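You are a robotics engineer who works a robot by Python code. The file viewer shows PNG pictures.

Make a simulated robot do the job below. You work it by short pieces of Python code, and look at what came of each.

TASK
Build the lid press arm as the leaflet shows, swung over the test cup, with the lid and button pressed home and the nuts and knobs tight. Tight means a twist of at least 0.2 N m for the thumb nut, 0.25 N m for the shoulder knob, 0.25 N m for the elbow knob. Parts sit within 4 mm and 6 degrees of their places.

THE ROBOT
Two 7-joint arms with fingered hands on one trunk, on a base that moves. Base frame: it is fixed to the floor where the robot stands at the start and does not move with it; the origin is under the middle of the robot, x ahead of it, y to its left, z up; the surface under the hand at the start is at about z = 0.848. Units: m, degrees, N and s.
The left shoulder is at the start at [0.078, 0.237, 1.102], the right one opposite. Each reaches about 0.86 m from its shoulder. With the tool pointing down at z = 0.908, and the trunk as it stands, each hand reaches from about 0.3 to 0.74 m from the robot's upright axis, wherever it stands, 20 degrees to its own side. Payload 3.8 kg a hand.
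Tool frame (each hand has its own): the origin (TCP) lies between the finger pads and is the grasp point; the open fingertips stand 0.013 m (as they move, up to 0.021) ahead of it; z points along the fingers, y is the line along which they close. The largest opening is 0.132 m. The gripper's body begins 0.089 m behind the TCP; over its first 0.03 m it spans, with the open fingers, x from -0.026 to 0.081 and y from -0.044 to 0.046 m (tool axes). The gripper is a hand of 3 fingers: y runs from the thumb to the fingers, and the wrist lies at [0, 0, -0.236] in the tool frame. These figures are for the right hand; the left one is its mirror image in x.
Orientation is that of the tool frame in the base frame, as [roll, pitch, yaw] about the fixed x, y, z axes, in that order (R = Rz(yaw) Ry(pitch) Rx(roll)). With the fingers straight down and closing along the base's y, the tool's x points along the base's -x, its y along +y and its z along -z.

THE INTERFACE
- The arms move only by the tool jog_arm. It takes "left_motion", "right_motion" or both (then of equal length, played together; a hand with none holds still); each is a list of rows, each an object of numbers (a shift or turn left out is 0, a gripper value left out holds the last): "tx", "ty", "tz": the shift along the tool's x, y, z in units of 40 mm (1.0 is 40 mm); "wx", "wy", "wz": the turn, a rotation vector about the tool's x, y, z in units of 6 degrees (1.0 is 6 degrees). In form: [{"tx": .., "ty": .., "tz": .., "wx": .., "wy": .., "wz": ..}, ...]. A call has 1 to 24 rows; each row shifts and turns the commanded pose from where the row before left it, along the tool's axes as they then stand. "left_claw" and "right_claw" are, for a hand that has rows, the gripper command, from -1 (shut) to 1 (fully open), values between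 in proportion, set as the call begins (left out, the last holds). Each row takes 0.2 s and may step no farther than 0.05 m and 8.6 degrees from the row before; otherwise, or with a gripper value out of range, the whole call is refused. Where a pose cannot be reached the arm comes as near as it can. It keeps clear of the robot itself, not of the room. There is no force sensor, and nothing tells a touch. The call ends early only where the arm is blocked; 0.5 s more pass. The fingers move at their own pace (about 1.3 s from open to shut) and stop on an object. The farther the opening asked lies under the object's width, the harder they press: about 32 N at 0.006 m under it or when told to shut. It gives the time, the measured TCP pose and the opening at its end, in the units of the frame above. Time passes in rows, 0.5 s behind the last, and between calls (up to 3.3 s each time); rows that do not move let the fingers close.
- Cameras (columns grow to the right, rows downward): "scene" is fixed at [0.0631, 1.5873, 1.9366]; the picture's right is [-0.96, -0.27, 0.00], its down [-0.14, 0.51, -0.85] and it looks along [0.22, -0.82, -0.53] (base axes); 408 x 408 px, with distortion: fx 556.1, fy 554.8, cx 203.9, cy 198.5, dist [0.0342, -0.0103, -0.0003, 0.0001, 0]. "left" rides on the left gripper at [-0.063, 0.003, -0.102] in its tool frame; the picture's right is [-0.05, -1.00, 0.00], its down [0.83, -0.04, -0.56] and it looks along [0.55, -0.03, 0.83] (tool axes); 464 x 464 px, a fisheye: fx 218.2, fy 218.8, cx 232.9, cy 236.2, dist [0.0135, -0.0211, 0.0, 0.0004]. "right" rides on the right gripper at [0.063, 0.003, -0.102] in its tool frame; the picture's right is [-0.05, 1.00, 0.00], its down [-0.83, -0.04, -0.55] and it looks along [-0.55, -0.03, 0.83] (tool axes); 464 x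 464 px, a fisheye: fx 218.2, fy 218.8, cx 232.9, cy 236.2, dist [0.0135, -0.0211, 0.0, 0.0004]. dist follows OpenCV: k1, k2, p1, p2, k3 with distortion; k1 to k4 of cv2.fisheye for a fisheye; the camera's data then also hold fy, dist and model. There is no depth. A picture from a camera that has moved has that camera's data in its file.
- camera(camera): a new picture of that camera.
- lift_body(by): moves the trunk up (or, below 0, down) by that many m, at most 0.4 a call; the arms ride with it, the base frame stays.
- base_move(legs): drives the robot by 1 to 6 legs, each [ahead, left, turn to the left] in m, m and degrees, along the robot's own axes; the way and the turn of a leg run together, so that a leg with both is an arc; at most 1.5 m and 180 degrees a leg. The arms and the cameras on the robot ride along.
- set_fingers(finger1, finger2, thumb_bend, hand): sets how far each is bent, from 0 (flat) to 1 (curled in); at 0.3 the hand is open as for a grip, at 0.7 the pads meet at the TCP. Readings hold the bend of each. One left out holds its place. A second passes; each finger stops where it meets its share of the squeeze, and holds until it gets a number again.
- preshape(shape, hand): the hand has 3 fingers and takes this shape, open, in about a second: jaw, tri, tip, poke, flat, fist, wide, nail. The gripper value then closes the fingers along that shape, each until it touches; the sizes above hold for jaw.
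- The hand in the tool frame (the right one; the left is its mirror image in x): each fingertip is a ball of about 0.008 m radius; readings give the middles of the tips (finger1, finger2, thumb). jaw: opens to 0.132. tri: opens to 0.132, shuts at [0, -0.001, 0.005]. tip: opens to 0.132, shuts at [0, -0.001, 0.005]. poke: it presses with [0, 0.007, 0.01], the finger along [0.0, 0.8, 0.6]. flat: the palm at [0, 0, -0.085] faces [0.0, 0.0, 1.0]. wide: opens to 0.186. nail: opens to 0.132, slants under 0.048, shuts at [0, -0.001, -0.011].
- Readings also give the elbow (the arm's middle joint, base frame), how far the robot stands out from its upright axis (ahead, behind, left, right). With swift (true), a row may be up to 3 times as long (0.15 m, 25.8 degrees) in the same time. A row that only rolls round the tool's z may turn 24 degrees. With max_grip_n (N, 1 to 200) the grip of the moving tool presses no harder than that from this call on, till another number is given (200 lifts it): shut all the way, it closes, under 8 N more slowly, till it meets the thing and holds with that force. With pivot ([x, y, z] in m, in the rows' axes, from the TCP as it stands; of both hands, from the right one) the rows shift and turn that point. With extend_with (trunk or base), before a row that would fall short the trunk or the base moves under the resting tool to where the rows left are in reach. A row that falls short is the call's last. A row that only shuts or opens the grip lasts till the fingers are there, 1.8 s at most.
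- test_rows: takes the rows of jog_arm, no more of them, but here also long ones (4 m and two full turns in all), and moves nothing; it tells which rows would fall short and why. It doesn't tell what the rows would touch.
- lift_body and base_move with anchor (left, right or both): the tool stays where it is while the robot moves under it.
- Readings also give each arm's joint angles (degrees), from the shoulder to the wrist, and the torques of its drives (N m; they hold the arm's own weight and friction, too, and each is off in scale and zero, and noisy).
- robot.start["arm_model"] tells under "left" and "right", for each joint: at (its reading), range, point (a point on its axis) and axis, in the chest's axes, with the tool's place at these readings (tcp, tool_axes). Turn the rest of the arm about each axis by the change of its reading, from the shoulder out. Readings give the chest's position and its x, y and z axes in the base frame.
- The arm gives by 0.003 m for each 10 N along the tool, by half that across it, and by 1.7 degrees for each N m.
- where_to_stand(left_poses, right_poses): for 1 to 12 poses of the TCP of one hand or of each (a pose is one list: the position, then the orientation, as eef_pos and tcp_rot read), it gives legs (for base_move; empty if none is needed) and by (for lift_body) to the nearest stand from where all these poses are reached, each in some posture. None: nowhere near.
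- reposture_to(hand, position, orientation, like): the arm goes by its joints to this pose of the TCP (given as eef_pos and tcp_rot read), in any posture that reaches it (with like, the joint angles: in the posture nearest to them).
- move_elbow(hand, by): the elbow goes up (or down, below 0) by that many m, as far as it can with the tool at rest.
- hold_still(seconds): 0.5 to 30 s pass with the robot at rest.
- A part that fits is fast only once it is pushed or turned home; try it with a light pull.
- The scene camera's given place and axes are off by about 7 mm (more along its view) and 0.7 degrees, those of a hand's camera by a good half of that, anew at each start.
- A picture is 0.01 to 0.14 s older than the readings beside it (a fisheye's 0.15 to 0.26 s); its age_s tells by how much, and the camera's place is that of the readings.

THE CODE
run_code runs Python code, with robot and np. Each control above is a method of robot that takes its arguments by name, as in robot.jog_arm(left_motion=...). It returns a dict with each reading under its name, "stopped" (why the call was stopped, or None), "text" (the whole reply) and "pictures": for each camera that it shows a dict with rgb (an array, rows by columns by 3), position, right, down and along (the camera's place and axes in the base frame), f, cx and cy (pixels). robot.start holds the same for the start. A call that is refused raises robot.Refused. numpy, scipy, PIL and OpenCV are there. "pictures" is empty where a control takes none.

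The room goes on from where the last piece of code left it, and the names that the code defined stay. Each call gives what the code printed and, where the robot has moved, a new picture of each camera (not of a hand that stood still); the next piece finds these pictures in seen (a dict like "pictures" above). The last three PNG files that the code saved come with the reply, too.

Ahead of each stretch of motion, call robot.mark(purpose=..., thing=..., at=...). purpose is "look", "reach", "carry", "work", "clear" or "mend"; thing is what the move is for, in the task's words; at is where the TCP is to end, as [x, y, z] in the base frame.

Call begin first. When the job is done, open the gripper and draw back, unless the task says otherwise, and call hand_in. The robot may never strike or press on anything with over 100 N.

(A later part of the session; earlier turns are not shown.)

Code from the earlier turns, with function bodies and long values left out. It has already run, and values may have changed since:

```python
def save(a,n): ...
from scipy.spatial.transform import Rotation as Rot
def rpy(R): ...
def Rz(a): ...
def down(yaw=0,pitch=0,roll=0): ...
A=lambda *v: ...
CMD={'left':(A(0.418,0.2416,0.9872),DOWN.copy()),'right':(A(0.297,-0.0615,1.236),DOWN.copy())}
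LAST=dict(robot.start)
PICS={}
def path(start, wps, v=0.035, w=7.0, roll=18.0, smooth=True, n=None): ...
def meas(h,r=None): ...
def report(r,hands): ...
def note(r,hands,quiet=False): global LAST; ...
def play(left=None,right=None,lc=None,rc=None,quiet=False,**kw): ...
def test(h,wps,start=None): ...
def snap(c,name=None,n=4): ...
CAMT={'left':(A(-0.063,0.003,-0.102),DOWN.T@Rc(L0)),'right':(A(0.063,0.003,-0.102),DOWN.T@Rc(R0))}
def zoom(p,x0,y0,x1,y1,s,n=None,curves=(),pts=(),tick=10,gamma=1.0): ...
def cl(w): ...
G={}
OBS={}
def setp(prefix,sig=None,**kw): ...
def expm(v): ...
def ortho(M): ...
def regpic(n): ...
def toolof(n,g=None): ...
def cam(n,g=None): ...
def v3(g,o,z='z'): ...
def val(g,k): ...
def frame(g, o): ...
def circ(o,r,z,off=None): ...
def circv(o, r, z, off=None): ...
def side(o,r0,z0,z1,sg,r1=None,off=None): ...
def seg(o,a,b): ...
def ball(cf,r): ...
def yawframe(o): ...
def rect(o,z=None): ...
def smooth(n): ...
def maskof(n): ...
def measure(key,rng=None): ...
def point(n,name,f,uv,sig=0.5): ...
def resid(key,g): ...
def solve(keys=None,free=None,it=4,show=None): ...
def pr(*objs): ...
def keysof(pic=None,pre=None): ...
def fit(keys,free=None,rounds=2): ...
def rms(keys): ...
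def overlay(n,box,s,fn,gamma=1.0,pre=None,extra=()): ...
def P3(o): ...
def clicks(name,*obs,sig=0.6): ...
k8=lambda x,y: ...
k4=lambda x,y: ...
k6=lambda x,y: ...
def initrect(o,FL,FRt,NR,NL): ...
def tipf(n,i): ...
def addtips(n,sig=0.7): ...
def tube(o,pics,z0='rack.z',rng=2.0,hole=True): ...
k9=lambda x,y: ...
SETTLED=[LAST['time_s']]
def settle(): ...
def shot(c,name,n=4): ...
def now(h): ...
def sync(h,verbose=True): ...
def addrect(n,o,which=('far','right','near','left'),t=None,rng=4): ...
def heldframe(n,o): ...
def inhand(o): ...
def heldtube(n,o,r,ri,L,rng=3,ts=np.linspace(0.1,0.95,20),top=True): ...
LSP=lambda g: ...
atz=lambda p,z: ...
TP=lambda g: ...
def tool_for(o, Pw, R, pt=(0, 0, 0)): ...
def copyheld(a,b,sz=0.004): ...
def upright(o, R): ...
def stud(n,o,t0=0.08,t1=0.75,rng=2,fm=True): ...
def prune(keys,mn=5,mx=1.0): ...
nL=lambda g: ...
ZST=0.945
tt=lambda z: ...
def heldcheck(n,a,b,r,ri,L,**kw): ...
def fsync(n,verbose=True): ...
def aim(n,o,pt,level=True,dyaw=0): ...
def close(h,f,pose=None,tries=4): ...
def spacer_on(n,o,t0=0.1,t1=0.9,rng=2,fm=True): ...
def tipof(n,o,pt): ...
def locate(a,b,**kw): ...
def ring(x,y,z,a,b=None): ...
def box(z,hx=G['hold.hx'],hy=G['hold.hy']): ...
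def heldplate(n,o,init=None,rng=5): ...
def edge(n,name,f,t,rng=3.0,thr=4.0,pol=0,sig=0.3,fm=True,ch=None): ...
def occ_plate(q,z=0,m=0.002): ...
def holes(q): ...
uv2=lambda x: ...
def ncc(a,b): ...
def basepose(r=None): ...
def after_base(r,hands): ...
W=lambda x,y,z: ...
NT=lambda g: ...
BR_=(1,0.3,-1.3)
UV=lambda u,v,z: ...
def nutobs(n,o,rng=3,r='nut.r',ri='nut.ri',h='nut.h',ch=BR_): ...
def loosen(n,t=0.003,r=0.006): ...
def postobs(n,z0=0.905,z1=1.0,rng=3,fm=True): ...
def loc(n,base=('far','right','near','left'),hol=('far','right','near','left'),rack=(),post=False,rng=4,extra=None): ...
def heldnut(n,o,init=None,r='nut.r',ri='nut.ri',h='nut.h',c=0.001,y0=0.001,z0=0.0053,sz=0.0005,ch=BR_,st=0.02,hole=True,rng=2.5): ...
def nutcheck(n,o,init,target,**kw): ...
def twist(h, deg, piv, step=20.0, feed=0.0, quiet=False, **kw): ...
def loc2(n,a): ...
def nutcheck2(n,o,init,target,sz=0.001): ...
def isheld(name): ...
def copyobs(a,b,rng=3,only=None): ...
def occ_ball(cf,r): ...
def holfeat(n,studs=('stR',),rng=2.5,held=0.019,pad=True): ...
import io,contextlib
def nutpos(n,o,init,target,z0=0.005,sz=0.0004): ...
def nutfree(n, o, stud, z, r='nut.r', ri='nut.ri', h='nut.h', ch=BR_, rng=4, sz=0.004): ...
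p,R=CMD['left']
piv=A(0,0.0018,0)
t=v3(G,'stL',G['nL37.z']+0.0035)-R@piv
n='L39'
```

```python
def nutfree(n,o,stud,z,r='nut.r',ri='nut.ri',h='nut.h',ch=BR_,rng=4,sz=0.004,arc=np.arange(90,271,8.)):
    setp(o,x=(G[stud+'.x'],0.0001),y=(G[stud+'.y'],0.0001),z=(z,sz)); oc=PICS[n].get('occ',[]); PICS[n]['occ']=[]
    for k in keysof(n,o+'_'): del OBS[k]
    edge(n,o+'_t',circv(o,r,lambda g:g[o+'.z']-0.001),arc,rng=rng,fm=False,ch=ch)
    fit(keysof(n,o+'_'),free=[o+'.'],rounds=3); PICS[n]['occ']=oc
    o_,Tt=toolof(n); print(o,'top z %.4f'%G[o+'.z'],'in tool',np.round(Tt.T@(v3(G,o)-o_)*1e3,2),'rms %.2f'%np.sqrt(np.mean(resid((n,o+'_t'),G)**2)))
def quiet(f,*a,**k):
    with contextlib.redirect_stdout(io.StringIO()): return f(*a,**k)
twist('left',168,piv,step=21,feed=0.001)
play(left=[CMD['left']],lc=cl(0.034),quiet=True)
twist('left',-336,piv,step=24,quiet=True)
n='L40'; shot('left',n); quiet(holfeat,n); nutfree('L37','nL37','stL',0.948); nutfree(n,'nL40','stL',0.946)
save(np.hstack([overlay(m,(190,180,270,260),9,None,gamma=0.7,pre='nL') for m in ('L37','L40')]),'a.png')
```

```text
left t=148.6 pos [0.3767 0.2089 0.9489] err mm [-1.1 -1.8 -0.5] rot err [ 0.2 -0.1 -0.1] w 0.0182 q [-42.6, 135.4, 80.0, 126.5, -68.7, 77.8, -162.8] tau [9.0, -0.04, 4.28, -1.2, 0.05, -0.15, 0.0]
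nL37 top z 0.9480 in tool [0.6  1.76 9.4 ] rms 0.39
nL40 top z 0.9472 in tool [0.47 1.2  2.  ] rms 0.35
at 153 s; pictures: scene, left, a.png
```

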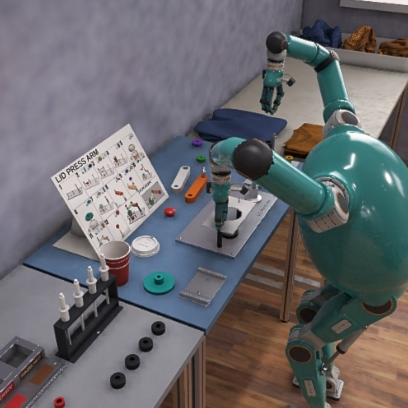

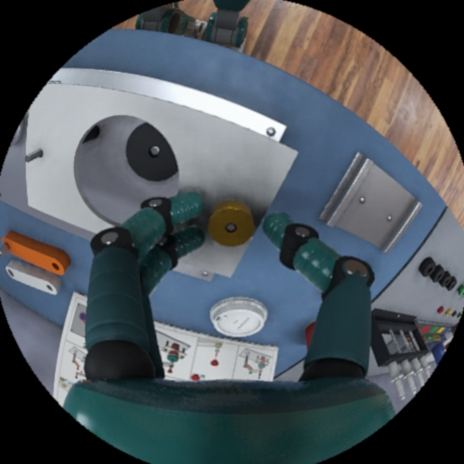

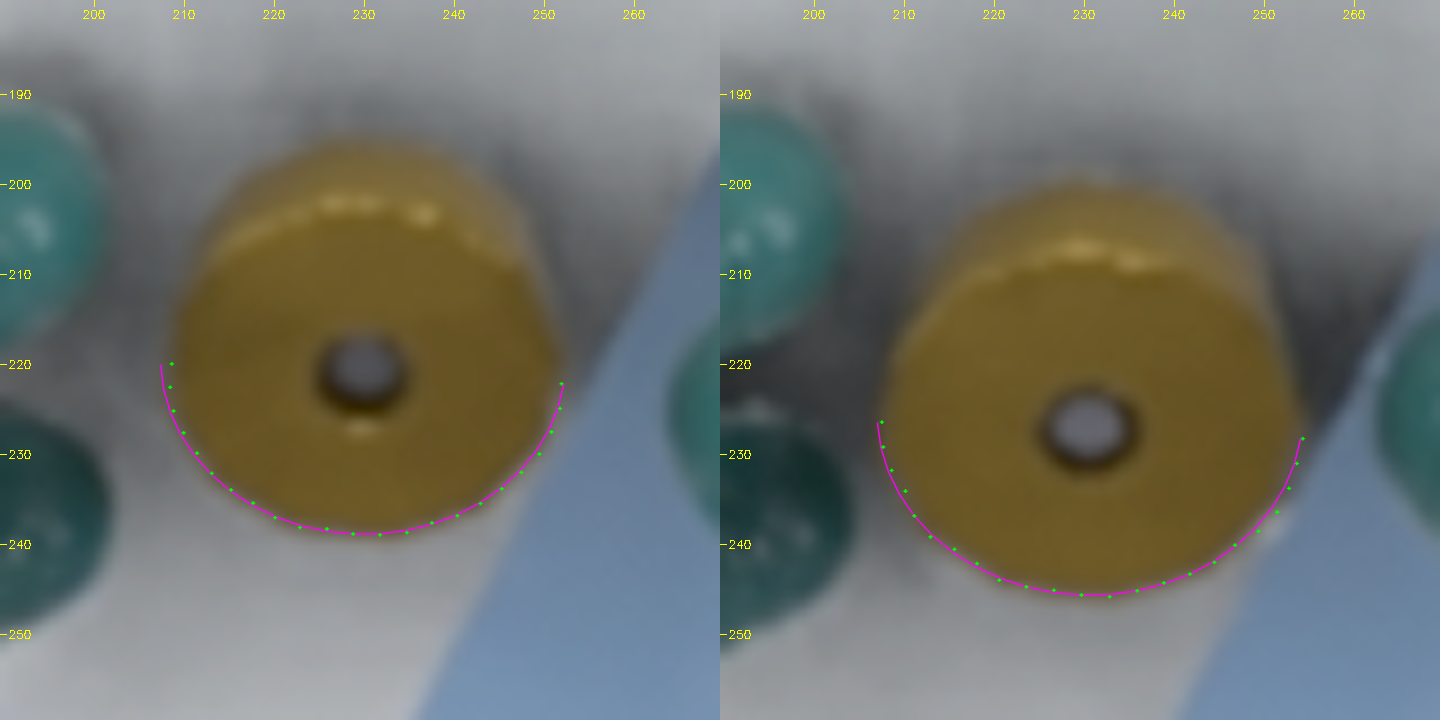

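```python
def rows_run(h,rows,piv,claw=None,quiet=True,**kw):
    a={h+'_motion':rows}
    if claw is not None: a[h+'_claw']=float(claw)
    r=robot.jog_arm(**a,pivot=[float(piv[0]),float(piv[1]),0.0],**kw)
    p,R=CMD[h]; pv=A(piv[0],piv[1],0)
    for q in rows:
        c_=p+R@pv+R@A(q.get('tx',0),q.get('ty',0),q.get('tz',0))*0.04; R=R@Rz(q.get('wz',0)*6); p=c_-R@pv
    CMD[h]=(p,R); note(r,[h],quiet)
    if r['stopped']: print(r['text'])
    return r
def stroke(h,piv,deg=336,grip=15,feed=0.0008,step=24):
    N=int(np.ceil(deg/step-1e-6)); roll=[dict(wz=deg/N/6)]*N
    rows=[dict(tz=0.0)]*2+roll[:N//2]+([dict(tz=feed/0.04)] if feed else [])+roll[N//2:]
    r=rows_run(h,rows,piv,-1,max_grip_n=grip); e=(meas(h)[0]-CMD[h][0])*1e3
    print('stroke t=%.1f'%r['time_s'],'tau',r[h+'_joint torques'][4:],'w',r[h+'_width'],'err',np.round(e,1),'rot',np.round(np.degrees(Rot.from_matrix(meas(h)[1]@CMD[h][1].T).as_rotvec()),1),'q7',r[h+'_joint angles'][6],'cmd z %.4f'%CMD[h][0][2]); return r
def unwind(h,piv,deg=336,w=0.034,dz=0.0,step=24):
    N=int(np.ceil(deg/step-1e-6))
    return rows_run(h,[dict(tz=0.0)]*2+[dict(wz=-deg/N/6)]*N+([dict(tz=dz/0.04)] if dz else []),piv,cl(w))
fsync('L40'); piv=A(0.0004,0.0013,0)
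for i in range(3):
    r=stroke('left',piv,feed=0.0008)
    if abs(r['left_joint torques'][6])>0.15 or r['stopped']: break
    unwind('left',piv)
n='L41'; shot('left',n); quiet(holfeat,n); nutfree(n,'nL41','stL',0.944); print(toolof(n)[0]-CMD['left'][0])
overlay(n,(190,180,270,260),9,'a.png',gamma=0.7,pre='nL')
```

```text
sync L40 true-cmd [-0.42 -0.41 -0.15] [ 0.56 -0.02 -0.07]
stroke t=158.3 tau [0.15, -0.13, -0.1] w 0.0172 err [-0.5 -1.1 -1.3] rot [-0.  -0.1 -0.1] q7 -162.5 cmd z 0.9484
stroke t=167.5 tau [0.07, -0.14, -0.05] w 0.0169 err [ 0.6 -0.  -1. ] rot [ 0.4 -0.2 -0.2] q7 -162.4 cmd z 0.9476
stroke t=176.3 tau [-0.31, -0.18, -0.02] w 0.0174 err [-1.7 -0.8 -0.7] rot [ 0.1 -0.  -0.4] q7 -162.7 cmd z 0.9468
nL41 top z 0.9438 in tool [0.93 1.78 2.61] rms 0.64
[-0.0006  0.0006 -0.0005]
at 181 s; pictures: scene, a.png
```

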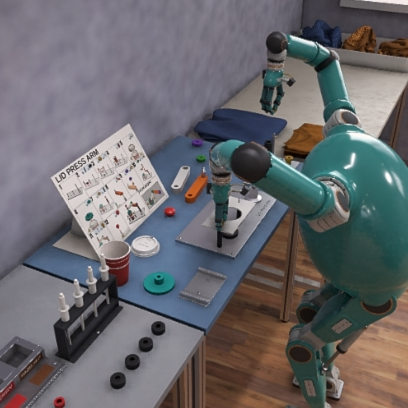

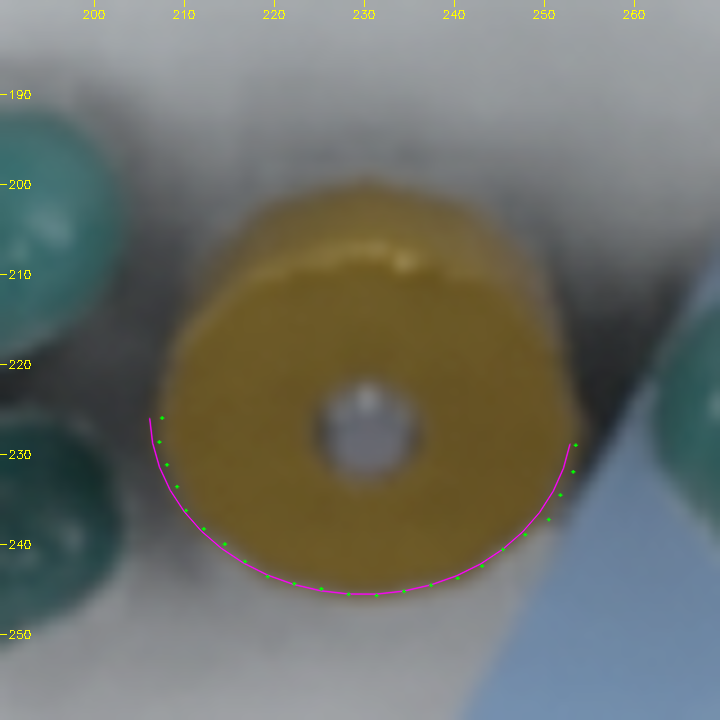

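```python
piv=A(0.0006,0.0015,0)
for i in range(5):
    r=stroke('left',piv,feed=0)
    if abs(r['left_joint torques'][6])>0.16 or r['stopped']: break
    if i==2:
        unwind('left',piv); n='L42'; shot('left',n); quiet(holfeat,n); nutfree(n,'nL42','stL',0.941); print(toolof(n)[0]); overlay(n,(190,180,270,260),9,'a.png',gamma=0.7,pre='nL'); break
    unwind('left',piv)
```

```text
stroke t=185.4 tau [2.66, -2.22, -0.15] w 0.0162 err [4.2 4.3 0.9] rot [ 0.4 -0.7  0.3] q7 -162.7 cmd z 0.9468
stroke t=194.1 tau [-5.1, -1.54, -0.22] w 0.0058 err [-11.7  -1.8   1.9] rot [ 0.3  0.3 -0.3] q7 -161.7 cmd z 0.9468
at 194 s; pictures: scene, left
```

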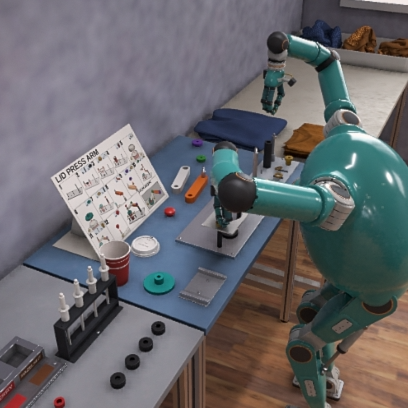

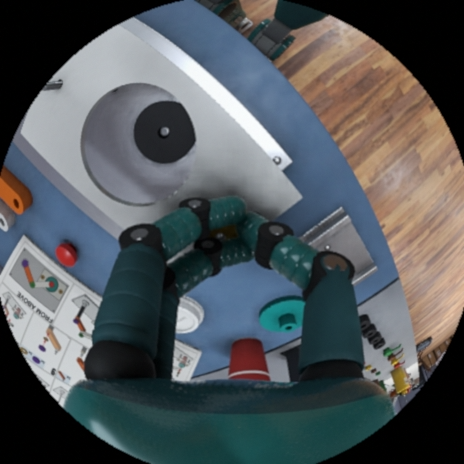

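```python
n='L43'; p_=snap('left','L43a'); 
robot.mark(purpose='mend',thing='thumb nut',at=CMD['left'][0].tolist())
rows_run('left',[dict(tz=0.0)]*2,piv,cl(0.04),quiet=False)
shot('left',n); quiet(holfeat,n); nutfree(n,'nL43','stL',0.943); print(toolof(n)[0],CMD['left'][0]); rms(keysof(n))
save(np.hstack([zoom(p_,180,170,290,280,7,gamma=0.7),overlay(n,(180,170,290,280),7,None,gamma=0.7,pre='nL',extra=[circ('stL',0.003,z)(G,None,np.arange(0,361,20.)) for z in (0.945,)]+[circv('stL','nut.r',0.9313)(G,cam(n)['position'],np.arange(-80,81,10.))])]),'a.png')
```

```text
left t=196.3 pos [0.3762 0.2091 0.9464] err mm [-1.4 -1.  -0.4] rot err [ 0.1 -0.3 -0.1] w 0.0404 q [-44.3, 135.3, 81.3, 126.9, -69.7, 77.8, -162.3] tau [8.88, 0.17, 4.46, -1.97, -0.07, -0.08, -0.06]
nL43 top z 0.9446 in tool [0.76 1.73 2.33] rms 0.45
[0.3771 0.2105 0.947 ] [0.3776 0.2101 0.9468]
L43/base_far 26 0.28; L43/base_near 29 0.18; L43/padS_t 29 0.14; L43/padS_b 17 0.50; L43/holS_far 33 0.26; L43/holS_near 33 0.64; L43/holS_left 43 0.42; L43/holS_R 23 0.48; L43/nL43_t 23 0.45
at 197 s; pictures: scene, left, a.png
```

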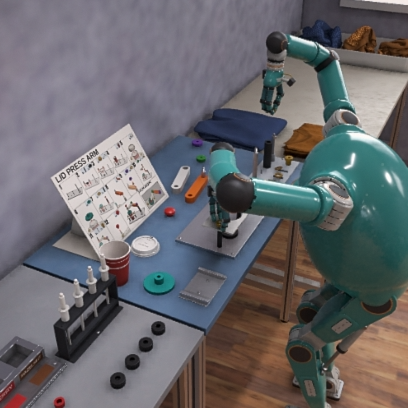

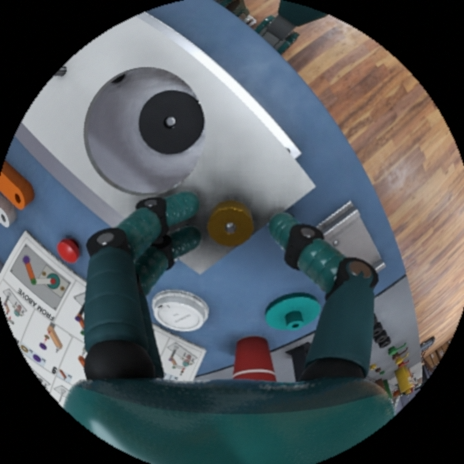

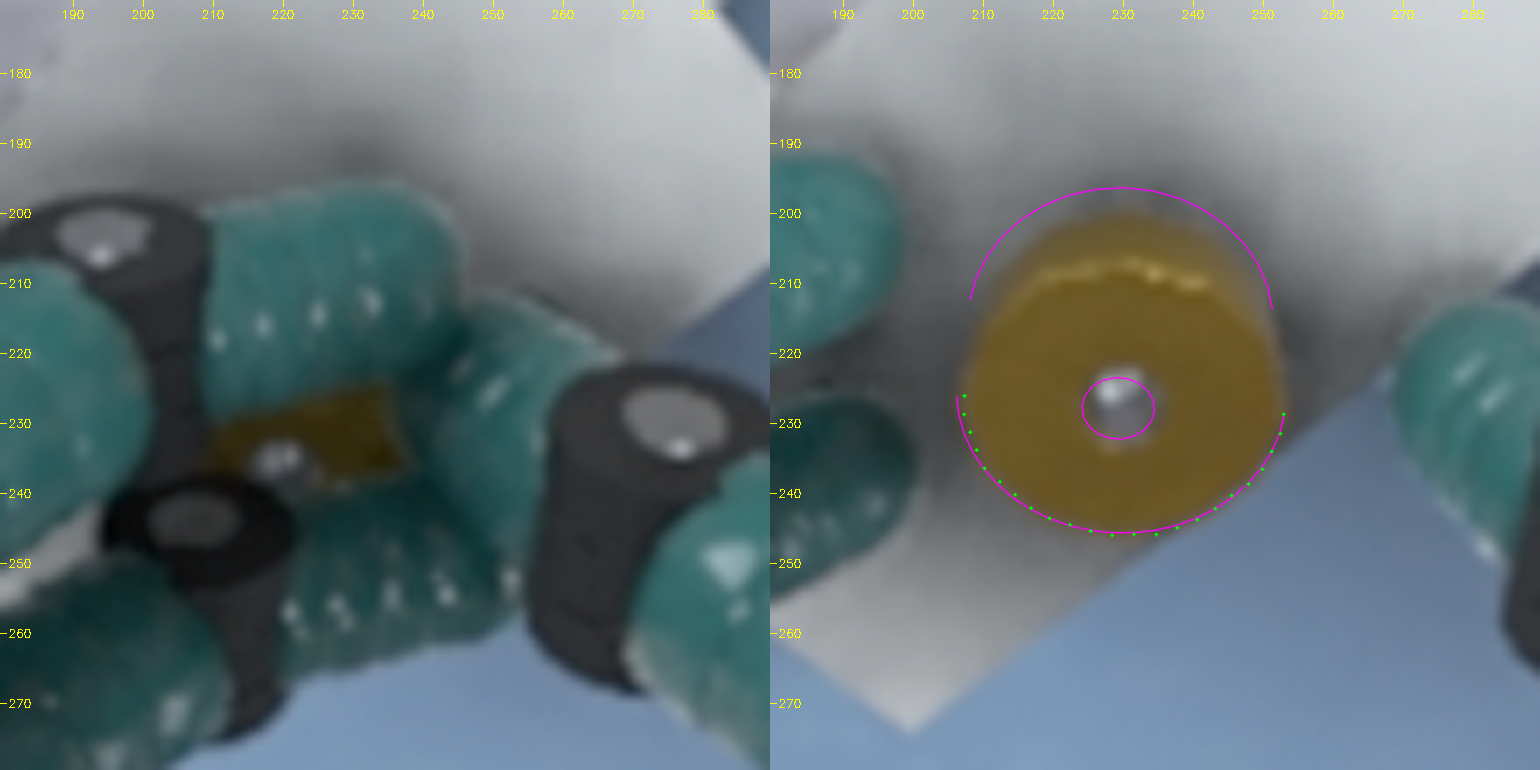

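```python
fsync('L43'); p,R=CMD['left']; piv=A(0.0,0.0016,0)
R1=Rz(72)@R; t=v3(G,'stL',0.9458)-R1@piv
play(left=path(CMD['left'],[(t,R1)],w=8.4,smooth=False),lc=cl(0.034),quiet=True)
robot.mark(purpose='work',thing='thumb nut',at=t.tolist())
close('left',30)
p0=snap('left','L44')
def step_twist(h,piv,deg,nread=1):
    r=rows_run(h,[dict(wz=deg/6)],piv); T_=[r[h+'_joint torques'][4:]]
    for i in range(nread):
        r=robot.hold_still(seconds=0.5); note(r,[],True); SETTLED[0]=r['time_s']; T_.append(r[h+'_joint torques'][4:])
    T_=np.array(T_); e=(meas(h)[0]-CMD[h][0])*1e3
    print('twist',deg,'tau',T_.mean(0).round(2),T_[:,2],'w',r[h+'_width'],'err',np.round(e,1),'rot',np.round(np.degrees(Rot.from_matrix(meas(h)[1]@CMD[h][1].T).as_rotvec()),1)); return T_.mean(0)
step_twist('left',piv,8)
p1=snap('left','L45')
save(np.hstack([zoom(q,185,180,275,270,8,gamma=0.7) for q in (p0,p1)]),'a.png')
```

```text
sync L43 true-cmd [-0.5   0.34  0.13] [ 0.25 -0.05 -0.06]
left t=200.8 pos [0.3754 0.2076 0.9446] err mm [-1.8 -1.2 -1.2] rot err [ 0.1 -0.2 -0. ] w 0.0182 q [-39.5, 136.3, 75.8, 126.7, -68.1, 75.6, -90.8] tau [8.3, 0.34, 4.05, -2.21, -0.63, 0.1, 0.03]
tips [[-0.0119, 0.0158, 0.0044], [0.0128, 0.0171, 0.0036], [-0.0001, -0.0168, 0.004]]
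twist 8 tau [-0.74  0.36 -0.26] [-0.31 -0.2 ] w 0.0179 err [-2.  -1.5 -1.3] rot [ 0.  -0.   0.7]
at 202 s; pictures: scene, left, a.png
```

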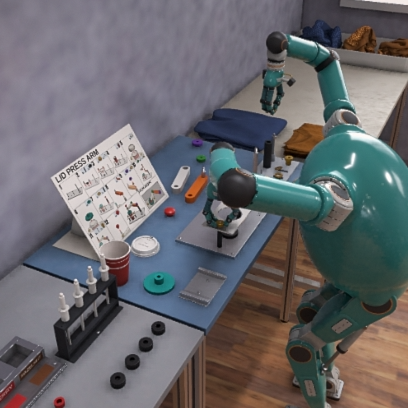

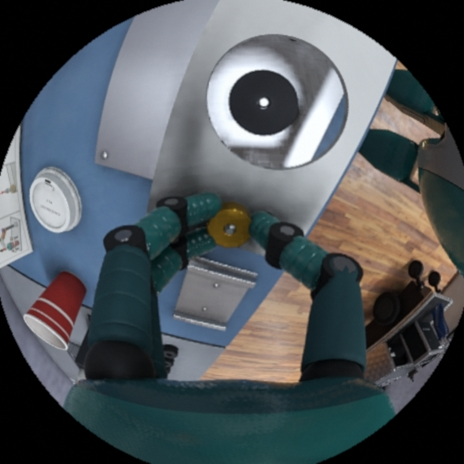

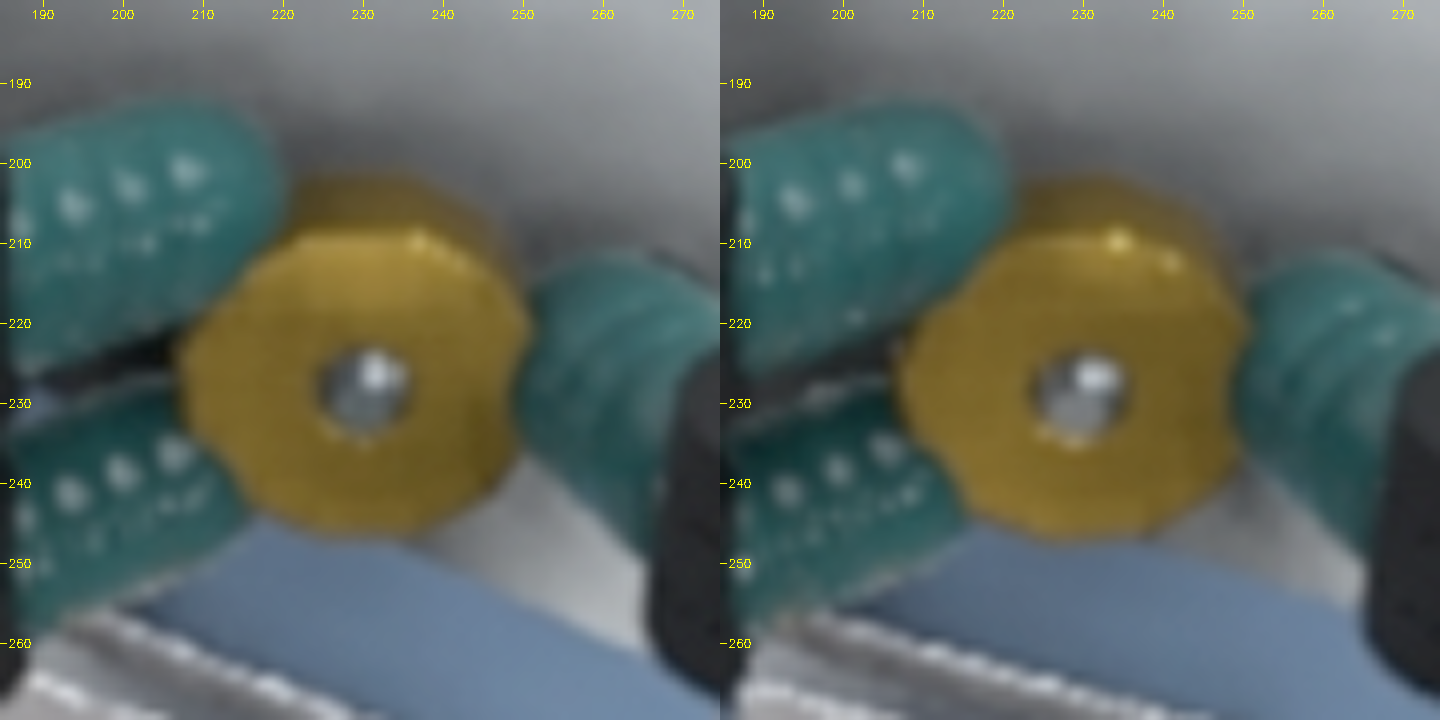

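```python
step_twist('left',piv,6,nread=2)
p2=snap('left','L46')
save(np.hstack([zoom(q,185,180,275,270,8,gamma=0.7) for q in (p1,p2)]),'a.png')
```

```text
twist 6 tau [-0.78  0.38 -0.41] [-0.43 -0.44 -0.36] w 0.0179 err [-2.2 -1.5 -1.3] rot [-0.1 -0.   0.5]
at 203 s; pictures: scene, left, a.png
```

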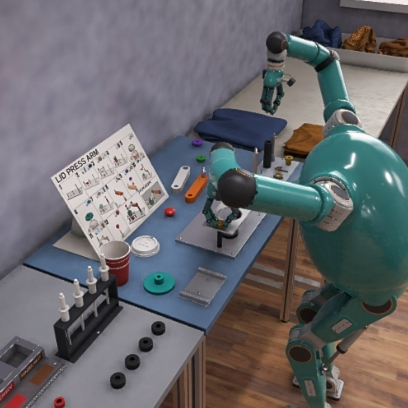

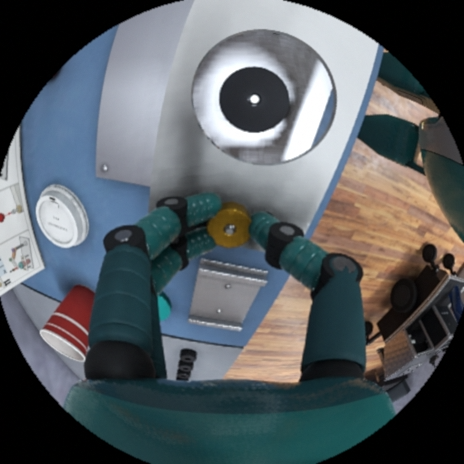

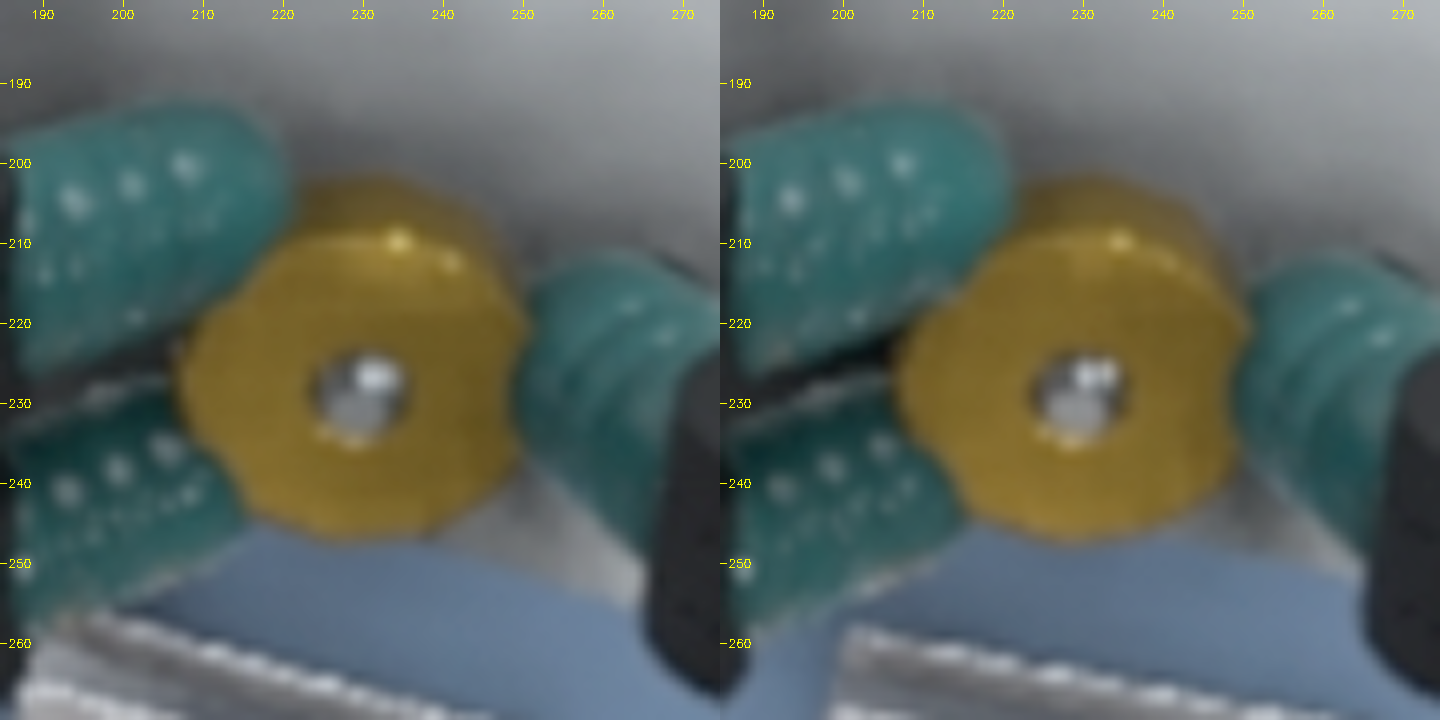

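```python
s=robot.camera(camera='scene'); p=s['pictures']['scene']
zoom(p,0,60,408,408,2.5,'s.png')
r=robot.camera(camera='right'); p=r['pictures']['right']
zoom(p,0,0,464,464,2,'r.png')
r=robot.camera(camera='left'); p=r['pictures']['left']
zoom(p,0,0,464,464,2,'l.png')
print(r['text'])
```

```text
taken
at 203 s; pictures: s.png, r.png, l.png
```

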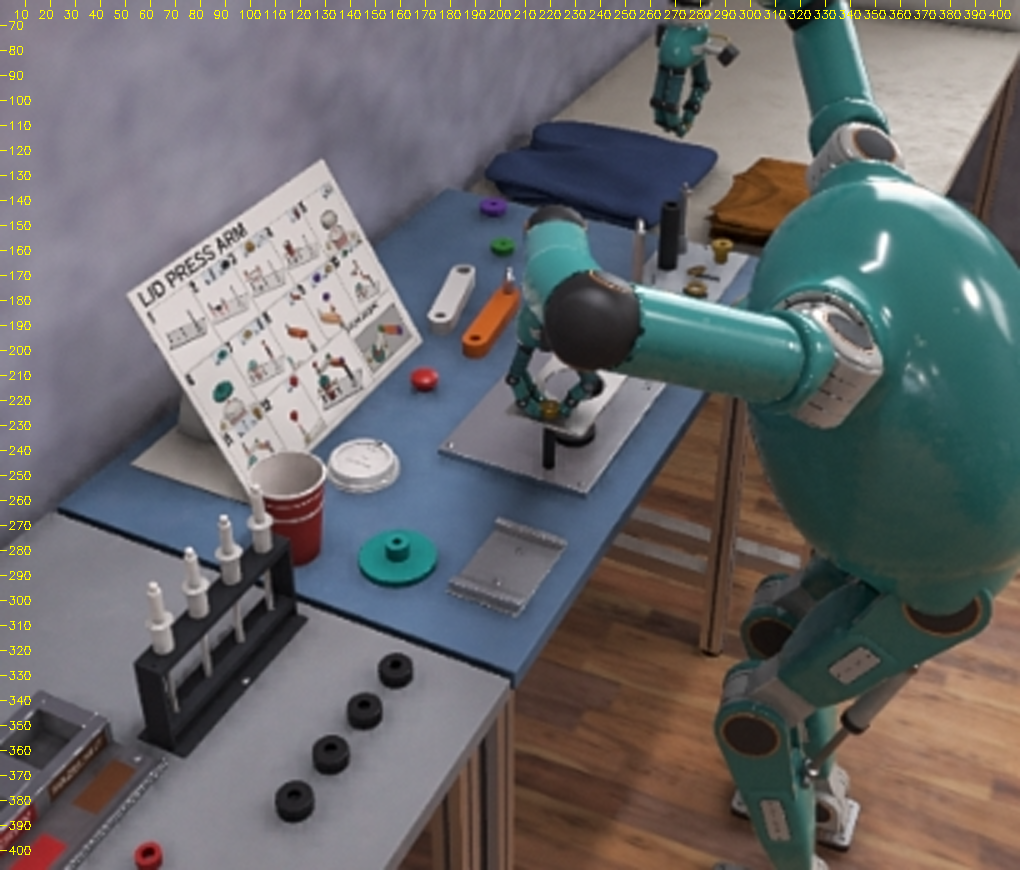

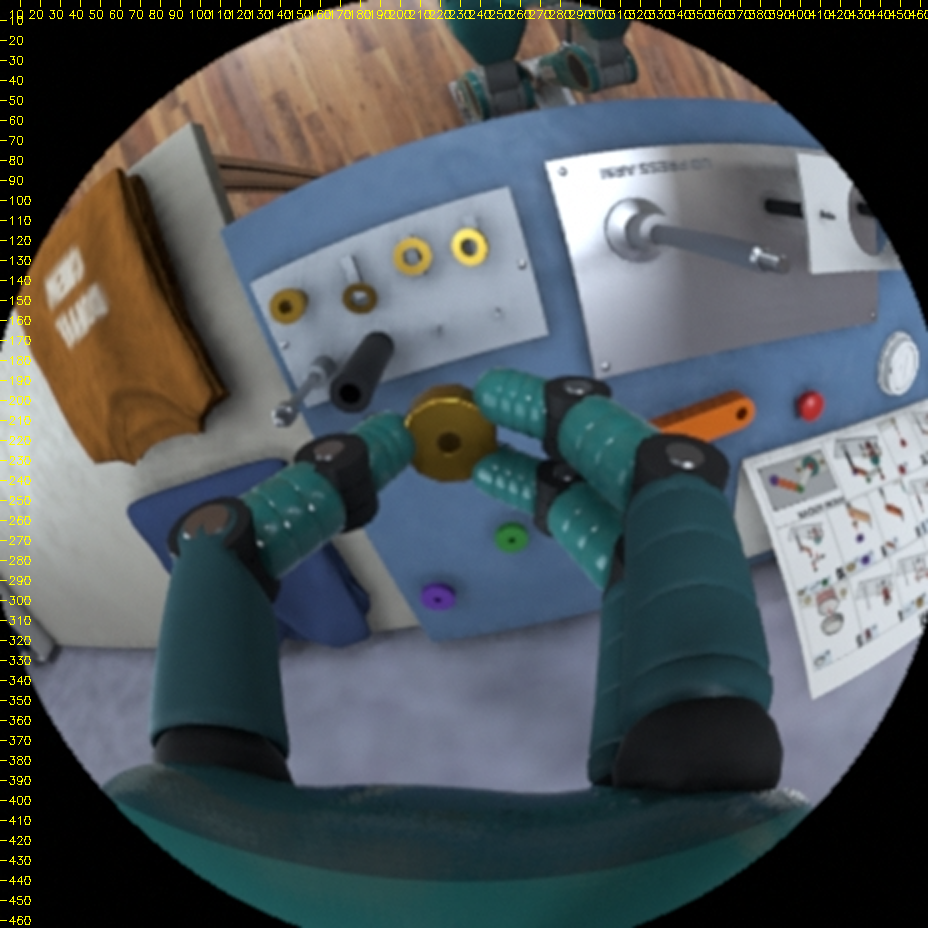

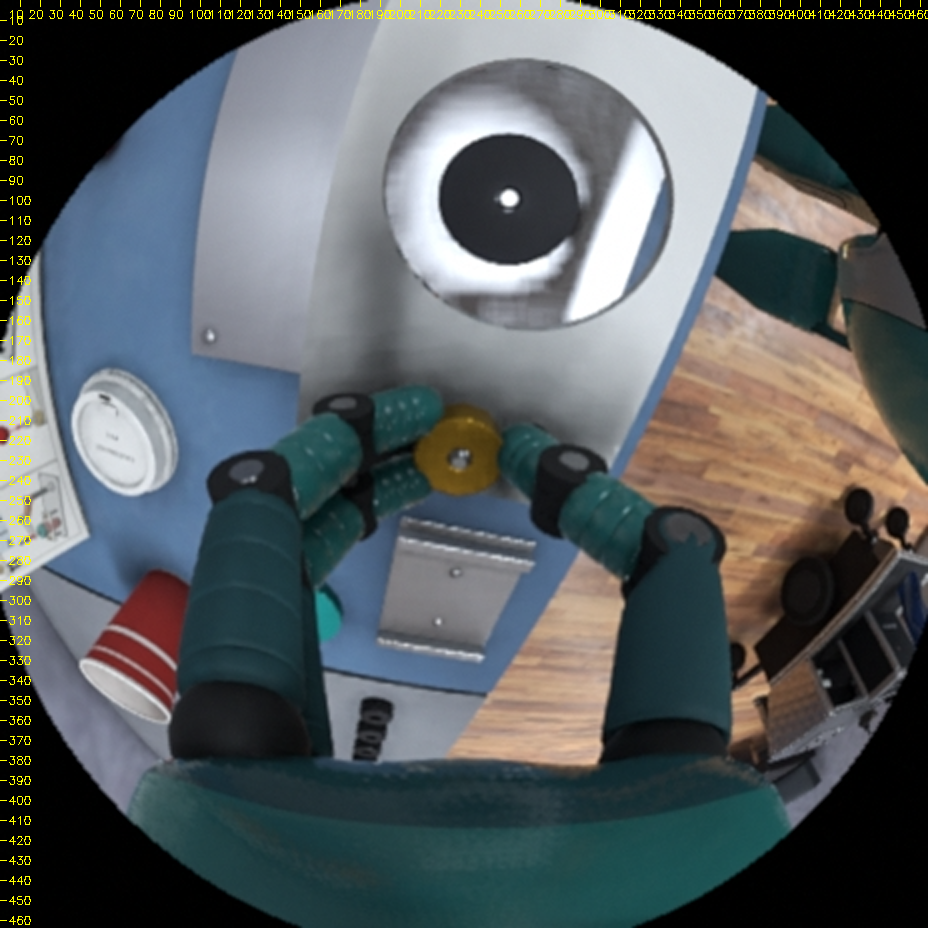

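```python
print({h:(CMD[h][0].round(4),np.round(rpy(CMD[h][1]),1)) for h in CMD}, piv)
print({k:v for k,v in LAST.items() if k not in('text','pictures')})
```

```text
{'left': (array([0.3772, 0.2092, 0.9458]), array([180.,   0.,  90.])), 'right': (array([ 0.3052, -0.2533,  1.1357]), array([180. ,   0. , 155.1]))} [0.     0.0016 0.    ]
{'stopped': None, 'time_s': 203.3, 'left_eef_pos': [0.375, 0.2077, 0.9445], 'left_tcp_rot': [180.0, 0.1, 90.5], 'left_width': 0.0179, 'left_shape': 'jaw', 'left_bend': [0.66, 0.65, 0.65], 'left_fingertips': [[-0.012, 0.0147, 0.0059], [0.0128, 0.0171, 0.0036], [-0.0001, -0.0168, 0.004]], 'left_joint angles': [-39.8, 136.0, 76.0, 126.7, -68.0, 75.5, -104.4], 'left_joint torques': [8.17, -0.39, 3.92, -2.05, -0.75, 0.37, -0.36], 'left_elbow': [0.2774, 0.481, 1.2455], 'right_eef_pos': [0.3052, -0.2552, 1.1365], 'right_tcp_rot': [-179.8, 0.0, 155.0], 'right_width': 0.0158, 'right_shape': 'jaw', 'right_bend': [0.66, 0.67, 0.64], 'right_fingertips': [[0.0122, 0.015, 0.0051], [-0.0116, 0.0127, 0.0053], [0.0003, -0.0181, 0.0037]], 'right_joint angles': [138.2, 95.7, -69.0, 120.5, 130.7, -111.3, -5.8], 'right_joint torques': [6.77, -0.94, 4.57, -3.22, 0.04, -0.08, -0.03], 'right_elbow': [0.147, -0.4773, 1.2468], 'trunk travel left (down, up)': [-0.4, 0.081], 'robot x, y, heading': [-0.0003, 0.045, -4.9], 'stands out': [0.418, 0.28, 0.532, 0.574], 'chest position': [0.0333, 0.0416, 1.1012], 'chest axes': [[0.9127, -0.0781, -0.4012], [0.0854, 0.9963, 0.0004], [0.3997, -0.0346, 0.916]]}
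at 203 s; pictures: none, as the robot has not moved
```

```python
print(CAMT)
from collections import defaultdict
d=defaultdict(dict)
for k,v in G.items():
    a,b_=k.rsplit('.',1); 
    if a[0]=='p' and a[1:] in PICS: continue
    if a.startswith('h') and not a.startswith('hol'): continue
    d[a][b_]=round(float(v),4)
for a in d: print(a,d[a])
```

```text
{'left': (array([-0.063,  0.003, -0.102]), array([[-0.0536,  0.8304,  0.5546],
       [-0.9986, -0.0454, -0.0286],
       [ 0.0015, -0.5553,  0.8316]])), 'right': (array([ 0.063,  0.003, -0.102]), array([[-0.0533, -0.8319, -0.5524],
       [ 0.9986, -0.0451, -0.0284],
       [-0.0013, -0.5531,  0.8331]]))}
mleft {'tx': -0.0032, 'ty': -0.0002, 'tz': -0.0032, 'rx': -0.0073, 'ry': -0.0039, 'rz': -0.0}
mright {'tx': -0.0045, 'ty': 0.0038, 'tz': 0.0016, 'rx': -0.0022, 'ry': 0.0016, 'rz': 0.0061}
mscene {'tx': 0.0009, 'ty': -0.0034, 'tz': -0.0061, 'rx': -0.0062, 'ry': 0.0071, 'rz': 0.0007}
cFL {'x': 0.5227, 'y': 0.2126, 'z': 0.8489}
cNL {'x': 0.3165, 'y': 0.2515, 'z': 0.8511}
cFR {'x': 0.4472, 'y': -0.1854, 'z': 0.8462}
cNR {'x': 0.2399, 'y': -0.1465, 'z': 0.8478}
sFL {'x': 0.513, 'y': 0.1997, 'z': 0.8495}
sNL {'x': 0.329, 'y': 0.2368, 'z': 0.8491}
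sFR {'x': 0.4385, 'y': -0.171, 'z': 0.8493}
sNR {'x': 0.2563, 'y': -0.1338, 'z': 0.8499}
pin {'x': 0.3637, 'y': 0.1343, 'z': 0.8533}
studLb {'x': 0.3788, 'y': 0.2091, 'z': 0.8492}
studLt {'x': 0.3785, 'y': 0.2084, 'z': 0.9461}
studRt {'x': 0.3488, 'y': 0.0593, 'z': 0.9433}
grn {'x': 0.5901, 'y': -0.3427, 'z': 0.8546}
wh2 {'x': 0.6235, 'y': -0.2305, 'z': 0.8608}
oh {'x': 0.5494, 'y': -0.0427, 'z': 0.8617}
slv {'x': 0.3216, 'y': -0.3547, 'z': 0.9542}
bsh {'x': 0.241, 'y': -0.3951, 'z': 0.8764}
rs1 {'x': 0.3161, 'y': -0.2036, 'z': 0.8471}
rc1 {'x': 0.3872, 'y': -0.2109, 'z': 0.8422}
rc2 {'x': 0.2467, 'y': -0.1851, 'z': 0.8386}
lfBR {'x': 0.6311, 'y': -0.0447, 'z': 0.8419}
lfTR {'x': 0.7772, 'y': -0.0713, 'z': 1.1034}
base {'x': 0.3839, 'y': 0.0324, 'z': 0.8493, 'a': -0.1988, 'hx': 0.1051, 'hy': 0.2011}
hold {'x': 0.3809, 'y': 0.3975, 'z': 0.8569, 'a': -0.1994, 'hx': 0.0532, 'hy': 0.0969, 'R': 0.0394, 'rh': 0.0033, 'd': 0.0765, 'z0': 0.851}
rack {'x': 0.2928, 'y': -0.318, 'z': 0.8464, 'a': -0.198, 'hx': 0.0701, 'hy': 0.1252}
pad {'x': 0.5151, 'y': 0.2863, 'z': 0.8492, 'r': 0.0291, 'ri': 0.005, 'z0': 0.8381}
tip {'f': 0.0082, 't': 0.0086}
z {'plate': 0.848}
sp1 {'x': 0.3443, 'y': -0.2414, 'z': 0.9224, 'r': 0.0076, 'ri': 0.0033}
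sp2 {'x': 0.3335, 'y': -0.2951, 'z': 0.9224, 'r': 0.0078, 'ri': 0.0034}
sleeve {'x': 0.3216, 'y': -0.3538, 'z': 0.9582, 'r': 0.0156, 'ri': 0.008}
stL {'x': 0.3788, 'y': 0.2092, 'z': 0.9442, 'r': 0.0028}
stR {'x': 0.3488, 'y': 0.0595, 'z': 0.9554, 'r': 0.0028}
post {'x': 0.3278, 'y': -0.095, 'r': 0.0079, 'z0': 0.89, 'z1': 1.03}
pad2 {'x': 0.5438, 'y': 0.3296, 'ri': 0.0053}
padS {'x': 0.3638, 'y': 0.1347, 'z': 0.8612}
foot {'r': 0.0306, 'z': 0.856, 'rc': 0.0162, 'zc': 0.8979}
holS {'x': 0.3639, 'y': 0.1347, 'z': 0.9303, 'a': -0.1949, 'hx': 0.0532, 'hy': 0.0969, 'R': 0.0395, 'rs': 0.0028}
tab {'z': 0.84}
nut {'r': 0.0138, 'h': 0.0094, 'ri': 0.0031}
n1 {'x': 0.7646, 'y': -0.1943}
plat {'x': 0.5098, 'y': 0.4203, 'r': 0.047, 'z': 0.8465, 'rh': 0.0125, 'zh': 0.8695, 'ri': 0.0055}
cup {'x': 0.6345, 'y': 0.4341, 'z': 0.9513, 'r': 0.0451, 'rb': 0.0314, 'rt': 0.0434}
n2 {'x': 0.8864, 'y': 0.3965}
nL37 {'x': 0.3788, 'y': 0.2095, 'z': 0.948}
nutx {'h': 0.0086}
nL38 {'x': 0.3788, 'y': 0.2096, 'z': 0.9475}
nL39 {'x': 0.3785, 'y': 0.2092, 'z': 0.947}
nL40 {'x': 0.3788, 'y': 0.2095, 'z': 0.9472}
nL41 {'x': 0.3787, 'y': 0.2096, 'z': 0.9438}
nL43 {'x': 0.3787, 'y': 0.2094, 'z': 0.9446}
at 203 s; pictures: none, as the robot has not moved
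```

```python
print([ (j['range']) for j in robot.start['arm_model']['right']['joints']] if 'joints' in robot.start['arm_model']['right'] else robot.start['arm_model']['right'])
pR=CMD['right'][0]; yaw0=rpy(CMD['right'][1])[2]-180; print(yaw0)
wR=[(A(0.325,-0.14,1.125),down(35)),(A(0.347,-0.02,1.10),down(95)),(A(0.349,0.052,1.02),down(150)),(A(0.3495,0.060,0.972),down(174))]
test('right',wR)
wL=[(A(0.377,0.209,0.985),down(-90)),(A(0.52,0.33,1.03),down(-96)),(A(0.6335,0.434,1.02),down(-101.4)),(A(0.6335,0.434,0.93),down(-101.4))]
test('left',wL)
```

```text
{'at': [148.1, 53.31, -56.36, 98.93, 136.9, -115.16, 7.18], 'range': [[-66.0, 170.0], [-23.0, 147.0], [-147.0, 147.0], [2.0, 144.0], [-164.0, 164.0], [-115.0, 115.0], [-172.0, 172.0]], 'point': [[0.02, -0.1739, 0.0], [0.0308, -0.2318, 0.036], [0.0721, -0.2666, 0.1162], [0.1622, -0.3228, 0.3176], [0.1475, -0.2439, 0.3768], [0.0919, -0.0622, 0.4465], [0.1141, -0.0622, 0.3962]], 'axis': [[0.0, -0.9553, 0.2955], [0.849, -0.1562, -0.5048], [0.4269, -0.3605, 0.8294], [-0.8794, -0.3795, 0.2876], [-0.2747, 0.8977, 0.3444], [0.9078, 0.1242, 0.4006], [0.4036, 0.0009, -0.9149]], 'slides': [False, False, False, False, False, False, False], 'tcp': [0.1873, -0.062, 0.2303], 'tool_axes': [[-0.9149, 0.0008, -0.4036], [0.0003, 1.0, 0.0011], [0.4036, 0.0009, -0.9149]]}
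-24.899999999999977
every row is in reach
right fingertips at the last pose, as now bent (base frame): [[0.36, 0.042, 0.967], [0.336, 0.046, 0.967], [0.351, 0.076, 0.968]]
left hand would fall short: row 3, 4 (row 3: joint 7 at its end (1 is at the shoulder); short by 0.043 m and 1.0 degrees; another posture of the arm reaches the last pose; with extend_with the robot looks for a place from which the rows are in reach)
left fingertips at the last pose, as now bent (base frame): [[0.646, 0.417, 0.926], [0.653, 0.44, 0.927], [0.617, 0.436, 0.927]]
at 203 s; pictures: scene
```

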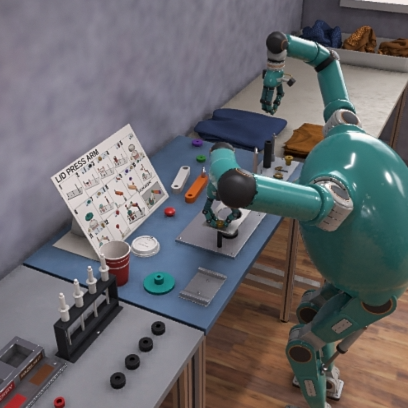

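```python
for y_ in (-70,-50,-30):
    wL=[(A(0.377,0.209,0.985),down(-90)),(A(0.52,0.33,1.03),down((y_-90)/2)),(A(0.6335,0.434,1.02),down(y_)),(A(0.6335,0.434,0.93),down(y_)),(A(0.62,0.42,1.07),down(y_)),(A(0.3638,0.1347,1.07),down(-101.4)),(A(0.3638,0.1347,0.95),down(-101.4))]
    print(y_); test('left',wL)
```

```text
-70
left hand would fall short: row 3, 4, 5, 6, 7 (row 3: joint 2 at its end (1 is at the shoulder); short by 0.018 m and 1.0 degrees; another posture of the arm reaches the last pose; with extend_with the robot looks for a place from which the rows are in reach)
left fingertips at the last pose, as now bent (base frame): [[0.376, 0.119, 0.944], [0.382, 0.142, 0.945], [0.347, 0.137, 0.945]]
-50
left hand would fall short: row 3, 4, 5, 6, 7 (row 3: joint 2 at its end (1 is at the shoulder); short by 0.018 m and 2.0 degrees; another posture of the arm reaches the last pose; with extend_with the robot looks for a place from which the rows are in reach)
left fingertips at the last pose, as now bent (base frame): [[0.376, 0.119, 0.944], [0.382, 0.142, 0.945], [0.347, 0.137, 0.945]]
-30
left hand would fall short: row 3, 4, 5, 6, 7 (row 3: joint 2 at its end (1 is at the shoulder); short by 0.018 m and 3.0 degrees; another posture of the arm reaches the last pose; with extend_with the robot looks for a place from which the rows are in reach)
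left fingertips at the last pose, as now bent (base frame): [[0.376, 0.119, 0.944], [0.382, 0.142, 0.945], [0.347, 0.137, 0.945]]
at 203 s; pictures: scene
```

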